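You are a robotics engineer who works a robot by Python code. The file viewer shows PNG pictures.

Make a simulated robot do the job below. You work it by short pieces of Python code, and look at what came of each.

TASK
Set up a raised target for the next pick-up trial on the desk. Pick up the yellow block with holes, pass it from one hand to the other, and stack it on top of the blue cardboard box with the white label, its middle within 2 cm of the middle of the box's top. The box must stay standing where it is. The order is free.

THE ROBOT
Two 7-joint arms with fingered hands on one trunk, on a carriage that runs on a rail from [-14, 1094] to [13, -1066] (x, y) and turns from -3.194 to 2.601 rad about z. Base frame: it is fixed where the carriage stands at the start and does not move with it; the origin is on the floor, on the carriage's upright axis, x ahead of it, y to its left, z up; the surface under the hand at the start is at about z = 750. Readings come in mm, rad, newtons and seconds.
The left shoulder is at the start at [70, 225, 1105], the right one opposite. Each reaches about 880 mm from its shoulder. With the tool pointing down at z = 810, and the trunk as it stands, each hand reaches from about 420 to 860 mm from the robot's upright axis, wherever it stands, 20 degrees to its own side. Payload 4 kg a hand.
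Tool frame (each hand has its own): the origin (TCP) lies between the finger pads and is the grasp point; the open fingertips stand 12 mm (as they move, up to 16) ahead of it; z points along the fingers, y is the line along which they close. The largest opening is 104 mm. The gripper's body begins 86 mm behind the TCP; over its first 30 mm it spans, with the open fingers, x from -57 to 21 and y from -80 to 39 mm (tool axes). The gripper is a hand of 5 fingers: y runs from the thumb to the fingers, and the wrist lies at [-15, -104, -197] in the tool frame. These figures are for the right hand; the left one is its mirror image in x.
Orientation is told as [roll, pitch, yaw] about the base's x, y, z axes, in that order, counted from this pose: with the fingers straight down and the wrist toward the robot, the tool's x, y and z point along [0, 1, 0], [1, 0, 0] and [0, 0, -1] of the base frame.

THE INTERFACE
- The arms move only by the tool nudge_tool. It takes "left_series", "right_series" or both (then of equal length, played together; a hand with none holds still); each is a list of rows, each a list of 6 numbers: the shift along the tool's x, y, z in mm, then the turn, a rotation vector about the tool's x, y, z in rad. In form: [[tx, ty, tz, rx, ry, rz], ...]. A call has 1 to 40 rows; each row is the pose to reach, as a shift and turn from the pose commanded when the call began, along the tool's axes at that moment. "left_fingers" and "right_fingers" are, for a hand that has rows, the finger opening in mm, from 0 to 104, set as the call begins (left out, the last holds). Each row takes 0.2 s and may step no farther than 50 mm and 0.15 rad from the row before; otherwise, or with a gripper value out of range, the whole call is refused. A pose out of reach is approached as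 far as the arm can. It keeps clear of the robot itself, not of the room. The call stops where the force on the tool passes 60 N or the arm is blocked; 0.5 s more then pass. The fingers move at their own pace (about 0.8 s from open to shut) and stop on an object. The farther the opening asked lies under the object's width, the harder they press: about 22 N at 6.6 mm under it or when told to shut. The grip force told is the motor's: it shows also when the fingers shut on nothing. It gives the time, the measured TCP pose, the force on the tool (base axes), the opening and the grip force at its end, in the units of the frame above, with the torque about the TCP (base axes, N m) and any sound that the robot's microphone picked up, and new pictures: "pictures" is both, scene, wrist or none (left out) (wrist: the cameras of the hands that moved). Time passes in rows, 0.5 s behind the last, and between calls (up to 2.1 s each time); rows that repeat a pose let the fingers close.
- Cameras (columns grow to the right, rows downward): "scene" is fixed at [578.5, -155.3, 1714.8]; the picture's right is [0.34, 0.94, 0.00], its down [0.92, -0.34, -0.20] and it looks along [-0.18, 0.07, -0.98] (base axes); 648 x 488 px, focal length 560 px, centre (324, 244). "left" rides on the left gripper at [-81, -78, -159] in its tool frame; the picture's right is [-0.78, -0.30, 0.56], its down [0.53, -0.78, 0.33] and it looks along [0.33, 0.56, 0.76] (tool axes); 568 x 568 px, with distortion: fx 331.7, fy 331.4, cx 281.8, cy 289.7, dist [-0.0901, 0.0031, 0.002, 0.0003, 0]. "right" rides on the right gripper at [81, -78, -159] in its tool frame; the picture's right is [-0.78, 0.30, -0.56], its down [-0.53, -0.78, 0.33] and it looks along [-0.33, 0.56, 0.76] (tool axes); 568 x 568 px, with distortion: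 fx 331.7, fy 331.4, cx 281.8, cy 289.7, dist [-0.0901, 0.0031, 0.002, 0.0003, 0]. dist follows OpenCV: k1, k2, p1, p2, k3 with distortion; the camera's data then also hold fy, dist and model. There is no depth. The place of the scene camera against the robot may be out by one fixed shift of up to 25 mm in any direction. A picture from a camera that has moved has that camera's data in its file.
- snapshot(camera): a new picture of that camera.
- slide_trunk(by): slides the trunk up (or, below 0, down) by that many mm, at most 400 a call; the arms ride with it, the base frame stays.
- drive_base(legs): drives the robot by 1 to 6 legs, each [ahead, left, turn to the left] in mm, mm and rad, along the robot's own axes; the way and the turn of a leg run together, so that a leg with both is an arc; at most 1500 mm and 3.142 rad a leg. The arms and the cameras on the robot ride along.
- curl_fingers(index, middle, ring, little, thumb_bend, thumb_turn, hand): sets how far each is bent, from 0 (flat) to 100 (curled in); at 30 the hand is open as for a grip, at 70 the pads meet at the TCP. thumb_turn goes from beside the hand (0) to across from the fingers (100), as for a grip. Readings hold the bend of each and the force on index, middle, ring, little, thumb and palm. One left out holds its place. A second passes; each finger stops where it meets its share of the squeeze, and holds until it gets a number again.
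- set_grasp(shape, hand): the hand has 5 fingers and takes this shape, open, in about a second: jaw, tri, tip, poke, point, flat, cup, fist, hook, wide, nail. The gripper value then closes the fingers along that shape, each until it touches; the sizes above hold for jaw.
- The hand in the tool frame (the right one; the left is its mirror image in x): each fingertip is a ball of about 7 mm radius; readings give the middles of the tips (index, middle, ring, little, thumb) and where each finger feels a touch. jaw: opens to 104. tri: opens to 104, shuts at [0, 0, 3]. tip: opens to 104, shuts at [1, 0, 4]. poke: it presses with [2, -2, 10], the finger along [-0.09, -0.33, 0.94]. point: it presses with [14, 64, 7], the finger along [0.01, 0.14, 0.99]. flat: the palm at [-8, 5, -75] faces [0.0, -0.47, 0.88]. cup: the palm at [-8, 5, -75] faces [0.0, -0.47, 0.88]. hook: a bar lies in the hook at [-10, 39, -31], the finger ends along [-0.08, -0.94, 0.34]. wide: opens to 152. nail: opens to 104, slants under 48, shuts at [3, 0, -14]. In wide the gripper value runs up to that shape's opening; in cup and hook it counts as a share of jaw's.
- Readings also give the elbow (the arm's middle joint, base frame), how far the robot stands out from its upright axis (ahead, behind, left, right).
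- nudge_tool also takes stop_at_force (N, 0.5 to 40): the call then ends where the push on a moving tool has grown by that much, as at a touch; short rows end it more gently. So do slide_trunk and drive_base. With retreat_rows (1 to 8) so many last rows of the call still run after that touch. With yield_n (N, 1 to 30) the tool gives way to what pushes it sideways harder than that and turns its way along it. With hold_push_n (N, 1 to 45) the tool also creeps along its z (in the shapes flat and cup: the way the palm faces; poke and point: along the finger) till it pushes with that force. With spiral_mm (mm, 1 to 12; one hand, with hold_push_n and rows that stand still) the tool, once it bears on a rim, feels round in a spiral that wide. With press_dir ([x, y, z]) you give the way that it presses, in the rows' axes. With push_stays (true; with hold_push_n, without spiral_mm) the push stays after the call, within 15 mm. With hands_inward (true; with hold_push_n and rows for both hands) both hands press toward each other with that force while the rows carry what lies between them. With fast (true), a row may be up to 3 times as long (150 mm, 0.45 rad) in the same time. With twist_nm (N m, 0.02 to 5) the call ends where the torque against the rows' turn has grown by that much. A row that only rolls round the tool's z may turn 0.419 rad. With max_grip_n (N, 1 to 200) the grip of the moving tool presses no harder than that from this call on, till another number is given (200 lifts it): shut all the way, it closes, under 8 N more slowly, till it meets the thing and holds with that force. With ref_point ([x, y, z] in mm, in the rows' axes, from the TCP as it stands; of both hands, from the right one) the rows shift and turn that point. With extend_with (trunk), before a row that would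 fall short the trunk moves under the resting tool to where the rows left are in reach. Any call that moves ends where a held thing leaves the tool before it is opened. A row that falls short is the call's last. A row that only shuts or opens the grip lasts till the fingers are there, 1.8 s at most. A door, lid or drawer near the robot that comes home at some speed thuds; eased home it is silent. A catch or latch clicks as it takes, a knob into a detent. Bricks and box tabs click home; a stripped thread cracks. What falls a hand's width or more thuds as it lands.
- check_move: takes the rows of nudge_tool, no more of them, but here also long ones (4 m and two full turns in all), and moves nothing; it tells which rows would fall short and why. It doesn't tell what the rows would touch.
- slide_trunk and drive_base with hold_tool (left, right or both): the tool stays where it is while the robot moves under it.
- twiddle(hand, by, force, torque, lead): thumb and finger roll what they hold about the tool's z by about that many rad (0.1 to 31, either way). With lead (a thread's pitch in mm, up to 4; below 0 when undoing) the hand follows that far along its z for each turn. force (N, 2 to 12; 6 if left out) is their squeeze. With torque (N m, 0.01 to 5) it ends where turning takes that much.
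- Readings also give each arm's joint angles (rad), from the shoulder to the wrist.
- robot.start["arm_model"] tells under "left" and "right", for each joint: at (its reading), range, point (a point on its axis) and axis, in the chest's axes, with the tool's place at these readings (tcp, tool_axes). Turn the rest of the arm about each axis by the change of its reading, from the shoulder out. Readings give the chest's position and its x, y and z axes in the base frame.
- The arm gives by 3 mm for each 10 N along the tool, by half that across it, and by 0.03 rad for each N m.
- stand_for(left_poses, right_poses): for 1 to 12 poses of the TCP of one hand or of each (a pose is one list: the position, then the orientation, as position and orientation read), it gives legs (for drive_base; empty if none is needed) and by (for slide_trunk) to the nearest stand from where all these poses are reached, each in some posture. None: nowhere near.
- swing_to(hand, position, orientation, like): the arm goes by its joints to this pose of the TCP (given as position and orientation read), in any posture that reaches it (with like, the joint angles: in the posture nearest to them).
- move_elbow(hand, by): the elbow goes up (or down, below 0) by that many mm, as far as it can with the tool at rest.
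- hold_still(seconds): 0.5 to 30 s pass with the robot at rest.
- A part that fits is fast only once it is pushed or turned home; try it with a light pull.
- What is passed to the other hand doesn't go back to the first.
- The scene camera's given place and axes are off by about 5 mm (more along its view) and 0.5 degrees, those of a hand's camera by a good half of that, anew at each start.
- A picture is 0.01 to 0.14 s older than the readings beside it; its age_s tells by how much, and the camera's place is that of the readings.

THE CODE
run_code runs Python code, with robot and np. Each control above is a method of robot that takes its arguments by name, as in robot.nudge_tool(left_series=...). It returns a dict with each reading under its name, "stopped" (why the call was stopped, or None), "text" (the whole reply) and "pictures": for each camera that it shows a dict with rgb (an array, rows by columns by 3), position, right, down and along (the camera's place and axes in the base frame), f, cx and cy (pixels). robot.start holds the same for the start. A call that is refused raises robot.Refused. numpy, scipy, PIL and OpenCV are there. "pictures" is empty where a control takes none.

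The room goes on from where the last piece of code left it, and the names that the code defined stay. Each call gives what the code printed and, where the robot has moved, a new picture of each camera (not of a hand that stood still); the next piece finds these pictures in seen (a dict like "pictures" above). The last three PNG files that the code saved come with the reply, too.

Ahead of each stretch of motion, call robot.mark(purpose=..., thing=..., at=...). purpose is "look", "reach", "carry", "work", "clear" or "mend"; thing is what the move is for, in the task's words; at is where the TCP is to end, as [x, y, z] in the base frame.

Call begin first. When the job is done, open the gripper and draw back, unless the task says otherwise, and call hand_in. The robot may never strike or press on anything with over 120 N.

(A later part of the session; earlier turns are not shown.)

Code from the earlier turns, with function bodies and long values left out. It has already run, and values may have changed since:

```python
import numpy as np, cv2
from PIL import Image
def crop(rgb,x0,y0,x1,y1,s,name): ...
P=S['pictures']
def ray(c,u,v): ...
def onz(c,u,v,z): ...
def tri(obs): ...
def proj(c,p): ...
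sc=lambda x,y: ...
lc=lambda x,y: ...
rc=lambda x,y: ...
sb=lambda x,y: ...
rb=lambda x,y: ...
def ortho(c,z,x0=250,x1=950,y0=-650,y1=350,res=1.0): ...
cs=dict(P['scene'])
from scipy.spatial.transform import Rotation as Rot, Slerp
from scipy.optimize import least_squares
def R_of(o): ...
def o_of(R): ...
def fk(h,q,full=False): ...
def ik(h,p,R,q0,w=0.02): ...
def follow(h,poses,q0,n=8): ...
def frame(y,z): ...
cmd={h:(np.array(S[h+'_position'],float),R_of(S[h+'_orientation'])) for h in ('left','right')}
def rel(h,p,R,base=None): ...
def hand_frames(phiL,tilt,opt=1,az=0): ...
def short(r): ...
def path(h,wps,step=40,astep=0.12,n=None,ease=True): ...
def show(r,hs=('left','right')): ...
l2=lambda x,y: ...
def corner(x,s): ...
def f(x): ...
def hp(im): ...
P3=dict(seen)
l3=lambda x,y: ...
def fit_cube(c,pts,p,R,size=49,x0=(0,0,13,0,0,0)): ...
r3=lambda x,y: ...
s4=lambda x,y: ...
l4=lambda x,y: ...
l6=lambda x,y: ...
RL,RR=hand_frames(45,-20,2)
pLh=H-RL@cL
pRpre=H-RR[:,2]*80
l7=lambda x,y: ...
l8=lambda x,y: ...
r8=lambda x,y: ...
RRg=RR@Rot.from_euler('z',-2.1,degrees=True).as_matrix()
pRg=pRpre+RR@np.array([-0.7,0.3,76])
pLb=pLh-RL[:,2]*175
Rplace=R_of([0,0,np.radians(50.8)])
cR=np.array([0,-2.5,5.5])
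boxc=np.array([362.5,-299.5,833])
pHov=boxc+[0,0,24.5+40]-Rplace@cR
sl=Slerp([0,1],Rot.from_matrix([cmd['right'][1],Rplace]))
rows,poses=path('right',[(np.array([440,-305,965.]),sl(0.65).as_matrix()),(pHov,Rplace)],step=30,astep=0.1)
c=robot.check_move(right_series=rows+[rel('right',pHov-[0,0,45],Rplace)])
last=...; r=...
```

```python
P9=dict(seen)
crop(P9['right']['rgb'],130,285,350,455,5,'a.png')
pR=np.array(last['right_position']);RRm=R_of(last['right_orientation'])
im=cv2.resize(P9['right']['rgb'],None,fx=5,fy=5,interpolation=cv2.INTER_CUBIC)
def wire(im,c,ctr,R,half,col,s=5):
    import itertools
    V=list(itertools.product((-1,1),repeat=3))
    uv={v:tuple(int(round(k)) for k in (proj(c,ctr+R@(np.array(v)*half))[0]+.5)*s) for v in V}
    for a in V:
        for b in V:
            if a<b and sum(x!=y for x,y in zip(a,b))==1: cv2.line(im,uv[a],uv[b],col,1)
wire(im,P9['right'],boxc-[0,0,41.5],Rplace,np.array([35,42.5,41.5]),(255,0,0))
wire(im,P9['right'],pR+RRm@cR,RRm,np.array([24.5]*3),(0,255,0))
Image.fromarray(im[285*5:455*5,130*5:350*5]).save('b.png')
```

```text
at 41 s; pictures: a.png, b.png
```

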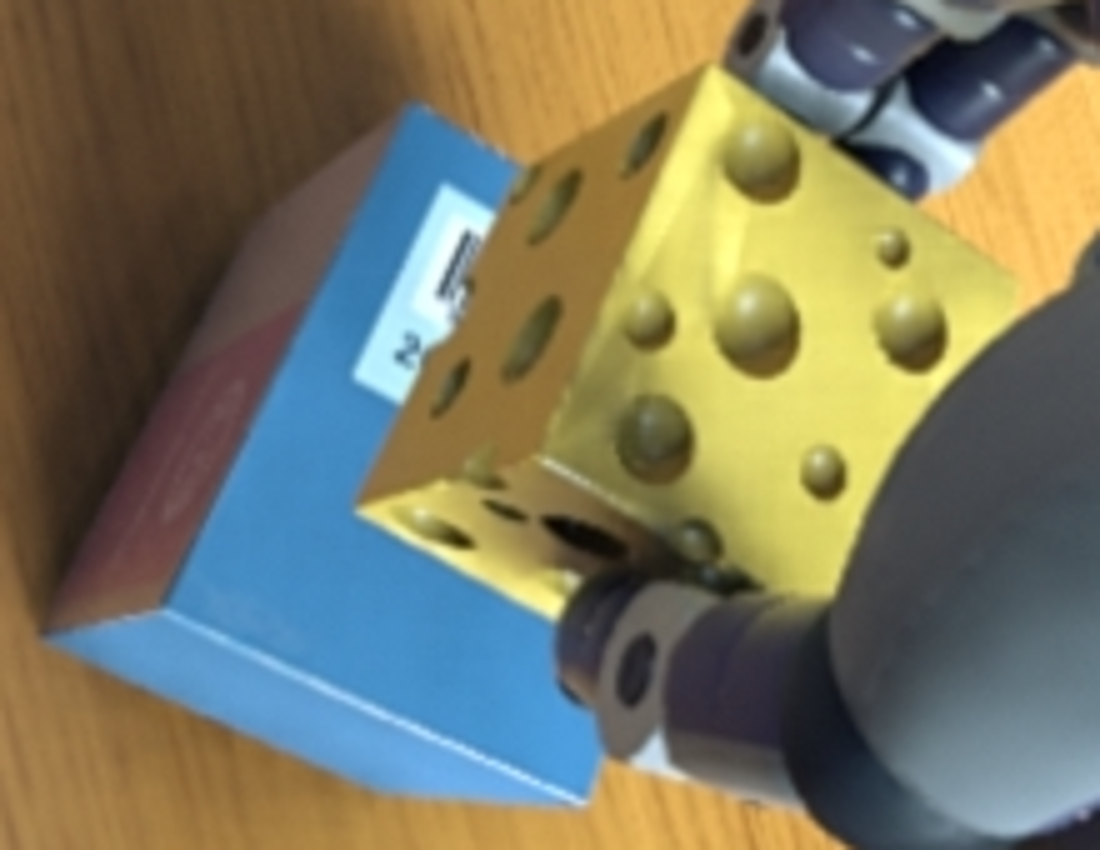

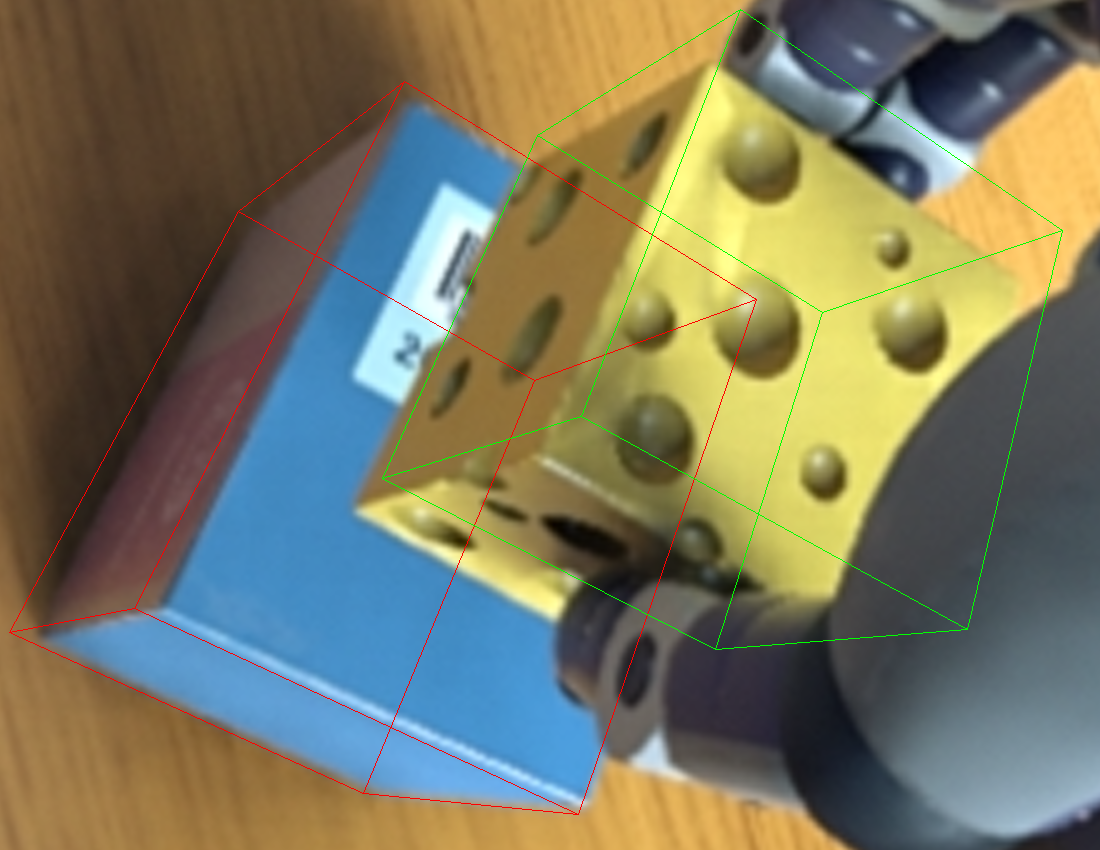

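```python
r9=lambda x,y:(130+x/5-.5,285+y/5-.5)
pts=[(r9(712,63),(1,1,-1)),(r9(1021,280),(-1,1,-1)),(r9(538,458),(1,-1,-1)),(r9(353,510),(1,-1,1)),(r9(522,170),(1,1,1))]
for s in (48,49): 
    t,a,e=fit_cube(P9['right'],pts,pR,RRm,s,(0,0,5,0,0,0));print(s,t,a,e,pR+RRm@t)
bp=[(r9(413,102),(1,1,-1)),(r9(163,608),(1,-1,-1)),(r9(588,806),(-1,-1,-1)),(r9(42,636),(1,-1,1)),(r9(378,796),(-1,-1,1)),(r9(248,232),(1,1,1))]
so=[(sb(315,220),(1,-1,-1)),(sb(708,355),(1,1,-1)),(sb(585,685),(-1,1,-1)),(sb(187,548),(-1,-1,-1)),(sb(778,425),(1,1,1)),(sb(662,728),(-1,1,1))]
def fb(x,zb):
    Rb=R_of([0,0,x[2]]);half=x[3:6]/2;c=np.array([x[0],x[1],zb+half[2]])
    return np.concatenate([proj(P9['right'],c+Rb@(np.array(s)*half))[0]-uv for uv,s in bp])
for zb in (745,750,755):
    q=least_squares(fb,[362,-299,.88,70,85,83],args=(zb,));print(zb,q.x,np.degrees(q.x[2]),np.abs(q.fun).max())
for uv_old,cam,uv_new in [(r3(97,938),P3['right'],r9(163,608)),(r3(626,657),P3['right'],r9(588,806)),(r3(52,607),P3['right'],r9(352,381))]:
    print(tri([(cam,*uv_old),(P9['right'],*uv_new)]))
```

```text
48 [ 0.13 -7.03 10.18] [-0.65  0.12  1.48] 0.7931804353437144 [ 359.98 -302.6   893.33]
49 [-1.57 -5.53 13.66] [-0.65  0.12  1.48] 0.7931805794916045 [ 362.25 -302.52  889.85]
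745 [ 366.72 -301.44    0.89   69.48   83.05   82.3 ] 51.014785409358105 1.3676172107105344
750 [ 364.89 -301.51    0.89   68.38   81.73   80.99] 51.01478541033354 1.3676171676027593
755 [ 363.05 -301.59    0.89   67.27   80.42   79.69] 51.014785371407854 1.3676171378776303
(array([ 311.26, -311.18,  835.98]), [np.float64(0.03263550431668398), np.float64(0.03263550431666818)])
(array([ 364.47, -353.94,  833.25]), [np.float64(0.08139949624681128), np.float64(0.08139949624684273)])
(array([ 343.76, -286.9 ,  833.29]), [np.float64(0.864690416811845), np.float64(0.8646904168117842)])
at 41 s; pictures: none, as the robot has not moved
```

```python
base=cmd['right']
Rf=Rplace@Rot.from_euler('z',-1.2,degrees=True).as_matrix()
dz=[5,10,15,20,24,27]+list(np.arange(29,46,1.5))
rows=[rel('right',base[0]+np.array([1.2,0.2,0])*min(1,d/20)-[0,0,d],Slerp([0,1],Rot.from_matrix([Rplace,Rf]))(min(1,d/20)).as_matrix()) for d in dz]
r=robot.nudge_tool(right_series=rows,stop_at_force=2.5);last=r;print(r['text'])
```

```text
t: 44.8
left_position: [560.8, -141.0, 1080.1]
left_orientation: [-1.101, -0.73, -0.327]
left_force: [0.4, -0.3, 0.1]
left_ft_torque: [0.01, 0.01, -0.02]
left_width: 84.7
left_grasp_force: 0.0
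left_shape: tri
left_bend: [38.0, 38.0, 95.0, 96.0, 37.0, 98.0]
left_finger forces: [0.0, 0.0, 0.0, 0.1, 0.0, 0.1]
left_fingertips: [[-9.5, 47.9, 3.9], [8.8, 47.6, 4.2], [25.1, -6.9, -55.4], [35.6, -7.2, -61.8], [-0.1, -48.8, 2.9]]
left_joint angles: [0.353, 0.681, -0.197, 1.566, 2.306, -0.967, -0.66]
left_elbow: [185.4, 105.9, 1012.2]
right_position: [363.9, -296.3, 861.0]
right_orientation: [-0.005, 0.004, 0.905]
right_force: [-0.6, -0.7, 1.4]
right_ft_torque: [-0.02, -0.03, 0.0]
right_width: 38.7
right_grasp_force: 22.2
right_shape: tri
right_bend: [55.0, 56.0, 100.0, 100.0, 55.0, 100.0]
right_finger forces: [11.2, 9.9, 0.0, 0.1, 21.1, 0.1]
right_fingertips: [[9.4, 25.6, 4.0], [-9.2, 25.6, 4.0], [-24.9, -3.5, -65.8], [-37.1, -6.0, -70.7], [0.1, -32.3, 3.1]]
right_touch: [[9.2, 22.4, 3.8], [-9.2, 20.6, 4.4], -, -, [0.1, -27.1, 2.4]]
right_joint angles: [0.766, 0.524, -1.456, 2.147, -2.716, 1.168, -2.443]
right_elbow: [288.8, -705.9, 1036.4]
right joints allow a turn about the tool's z of: [0.175, -0.524]
trunk travel left (down, up): [-750.0, 190.0]
robot x, y, heading: [3.0, -330.1, 0.007]
stands out: [621.0, 228.0, 1645.0, 958.0]
chest position: [3.2, -330.3, 1255.5]
chest axes: [[1.0, 0.0032, 0.0001], [-0.0032, 1.0, 0.0], [-0.0001, 0.0, 1.0]]
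stopped in row 18 (right hand): the force on the tool changed by as much as was asked; the commanded pose now lies on the row's line, as far along as the tool got
at 45 s; pictures: scene, right
```

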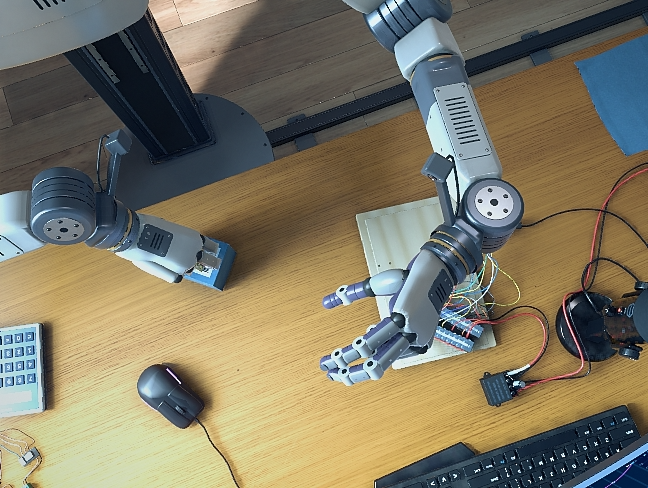

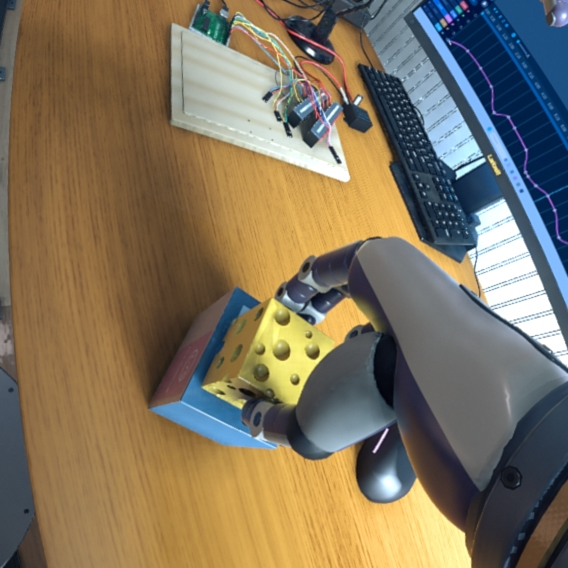

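```python
cmd['right']=(np.array(last['right_position']),R_of(last['right_orientation']))
p0,Rn=cmd['right']
pEnd=np.array([420,-420,1000.])
Rend=R_of([0,0,np.radians(40)])
rows,poses=path('right',[(p0+[0,0,55],Rn),(p0+[6,-12,85],Rn),(pEnd,Rend)])
rows=[[0]*6]+rows
c=robot.check_move(right_series=rows);print(len(rows),short(c));print(np.array([q[0] for q in poses]))
if 'short' not in c['text']:
    robot.mark(purpose='clear',thing='yellow block with holes, on the blue cardboard box',at=pEnd.tolist())
    r=robot.nudge_tool(right_series=rows,right_fingers=84);cmd['right']=poses[-1];last=r;print(r['text'])
```

```text
9 every row is in reach
[[ 363.9  -296.3   874.03]
 [ 363.9  -296.3   900.9 ]
 [ 366.79 -302.02  935.9 ]
 [ 375.71 -320.51  959.8 ]
 [ 386.98 -345.14  979.3 ]
 [ 401.07 -376.81  993.7 ]
 [ 413.58 -405.29  999.32]
 [ 420.   -420.   1000.  ]]
t: 48.0
left_position: [561.1, -140.7, 1079.8]
left_orientation: [-1.101, -0.729, -0.325]
left_force: [0.4, -0.3, 0.0]
left_ft_torque: [0.04, 0.04, -0.04]
left_width: 84.7
left_grasp_force: 0.0
left_shape: tri
left_bend: [38.0, 38.0, 95.0, 96.0, 37.0, 98.0]
left_finger forces: [0.1, 0.1, 0.1, 0.1, 0.0, 0.0]
left_fingertips: [[-9.5, 47.9, 3.9], [8.8, 47.6, 4.2], [25.1, -6.9, -55.4], [35.6, -7.2, -61.8], [-0.1, -48.8, 2.9]]
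left_joint angles: [0.351, 0.681, -0.197, 1.562, 2.306, -0.967, -0.661]
left_elbow: [185.6, 107.1, 1012.9]
right_position: [422.4, -421.8, 998.3]
right_orientation: [0.007, -0.006, 0.708]
right_force: [-0.3, -0.2, -0.3]
right_ft_torque: [0.01, 0.0, 0.02]
right_width: 84.8
right_grasp_force: 0.0
right_shape: tri
right_bend: [37.0, 37.0, 95.0, 96.0, 37.0, 98.0]
right_finger forces: [0.0, 0.0, 0.1, 0.0, 0.0, 0.1]
right_fingertips: [[8.7, 48.7, 3.5], [-9.0, 49.0, 3.9], [-25.1, -6.7, -55.6], [-35.8, -9.4, -60.8], [-0.2, -49.4, 3.5]]
right_joint angles: [0.963, 0.888, -1.143, 2.358, -2.271, 1.26, -2.466]
right_elbow: [268.7, -807.0, 1131.1]
right joints allow a turn about the tool's z of: [5.585, -0.349]
trunk travel left (down, up): [-750.0, 190.0]
robot x, y, heading: [3.0, -330.1, 0.007]
stands out: [621.0, 228.0, 1645.0, 958.0]
chest position: [5.0, -330.2, 1257.2]
chest axes: [[1.0, 0.0032, -0.0002], [-0.0032, 1.0, -0.0002], [0.0002, 0.0002, 1.0]]
at 48 s; pictures: scene, right
```

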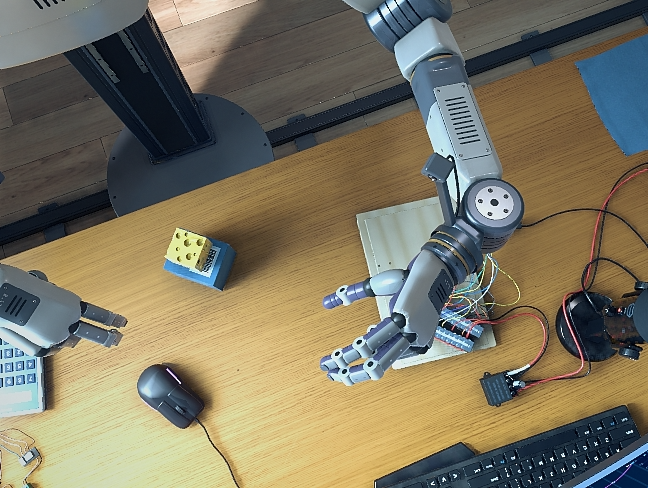

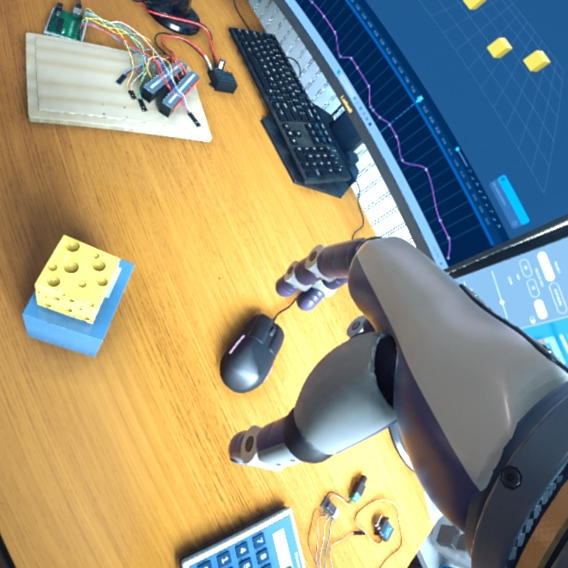

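```python
F=robot.snapshot(camera='scene')['pictures']['scene'];PR=seen['right']
im=cv2.resize(F['rgb'],None,fx=8,fy=8,interpolation=cv2.INTER_CUBIC)
Cb=np.array([onz(cs,*sb(*p),833) for p in [(315,220),(708,355),(585,685),(187,548)]]);bc=Cb.mean(0)
for i in range(4):
    a,b=[tuple(int(round(k)) for k in (proj(cs,Cb[j])[0]+.5)*8) for j in (i,(i+1)%4)];cv2.line(im,a,b,(255,0,0),1)
wire(im,cs,bc+[0,0,24.5],Rplace,np.array([24.5]*3),(0,160,0),8)
Image.fromarray(im[200*8:310*8,140*8:260*8]).save('a.png')
crop(PR['rgb'],10,225,150,365,7,'b.png')
d=np.abs(F['rgb'].astype(int)-P['scene']['rgb'].astype(int)).max(2)
Image.fromarray(np.clip(d*2,0,255).astype(np.uint8)).resize((1296,976)).save('c.png')
print(bc)
```

```text
[ 360.22 -299.29  833.  ]
at 48 s; pictures: a.png, b.png, c.png
```

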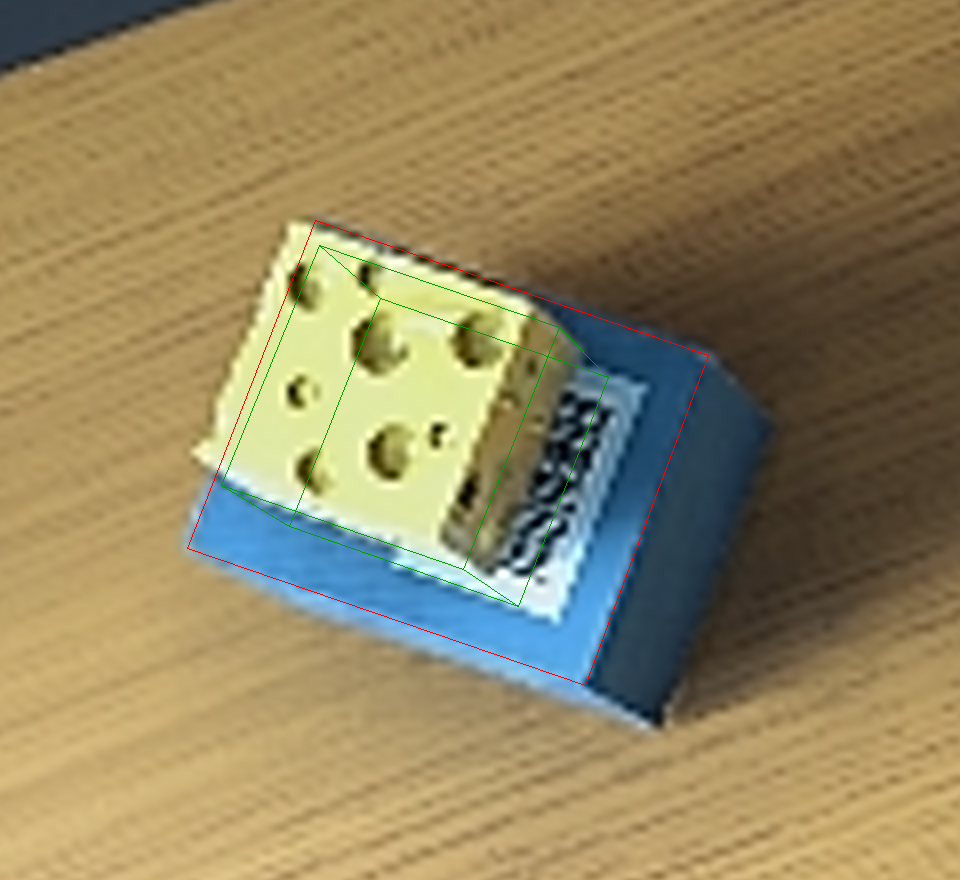

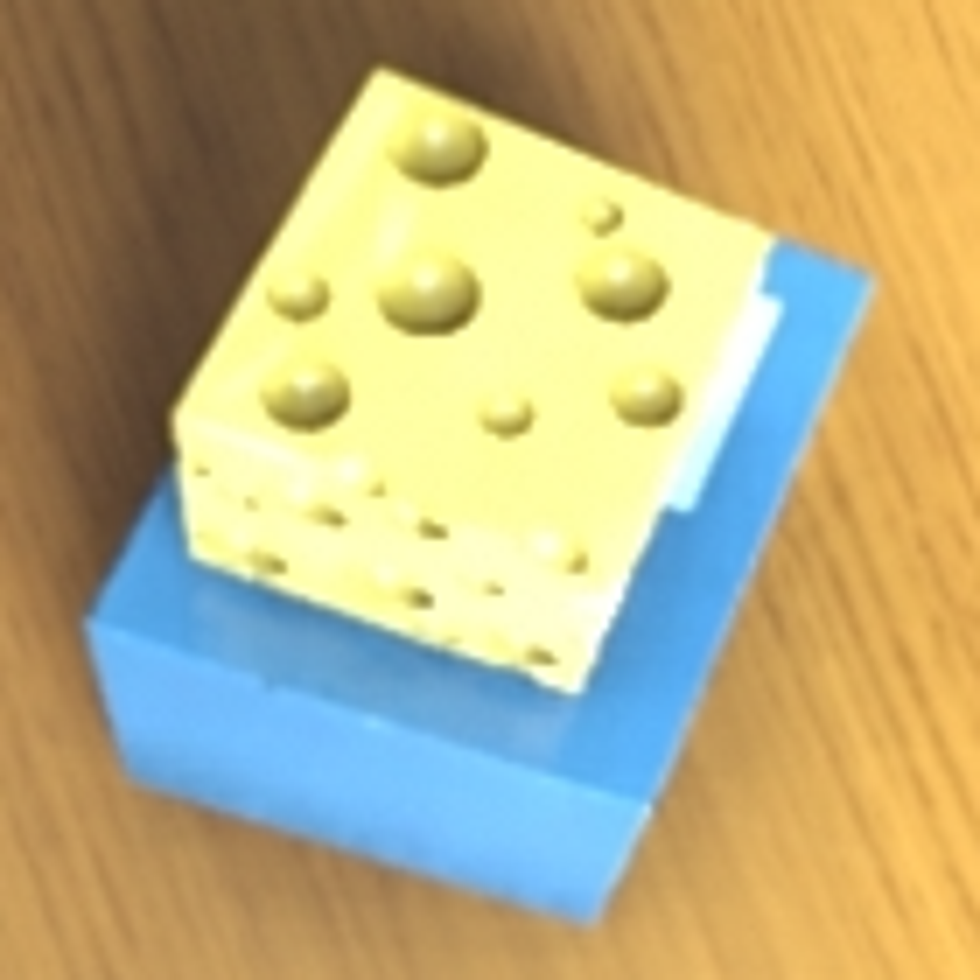

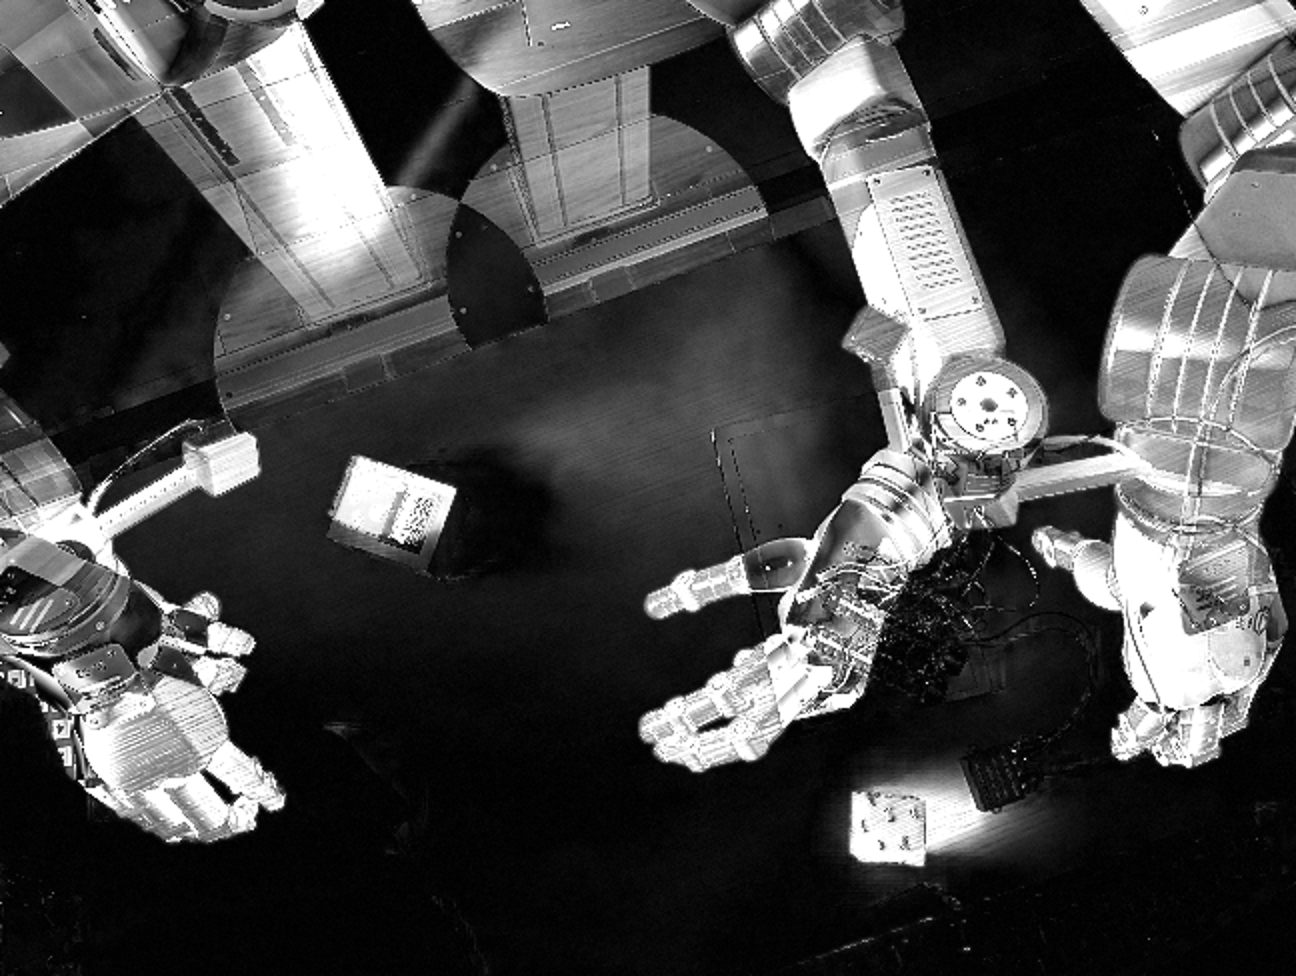

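Request:
hand_in()

```text
Handed in.
```

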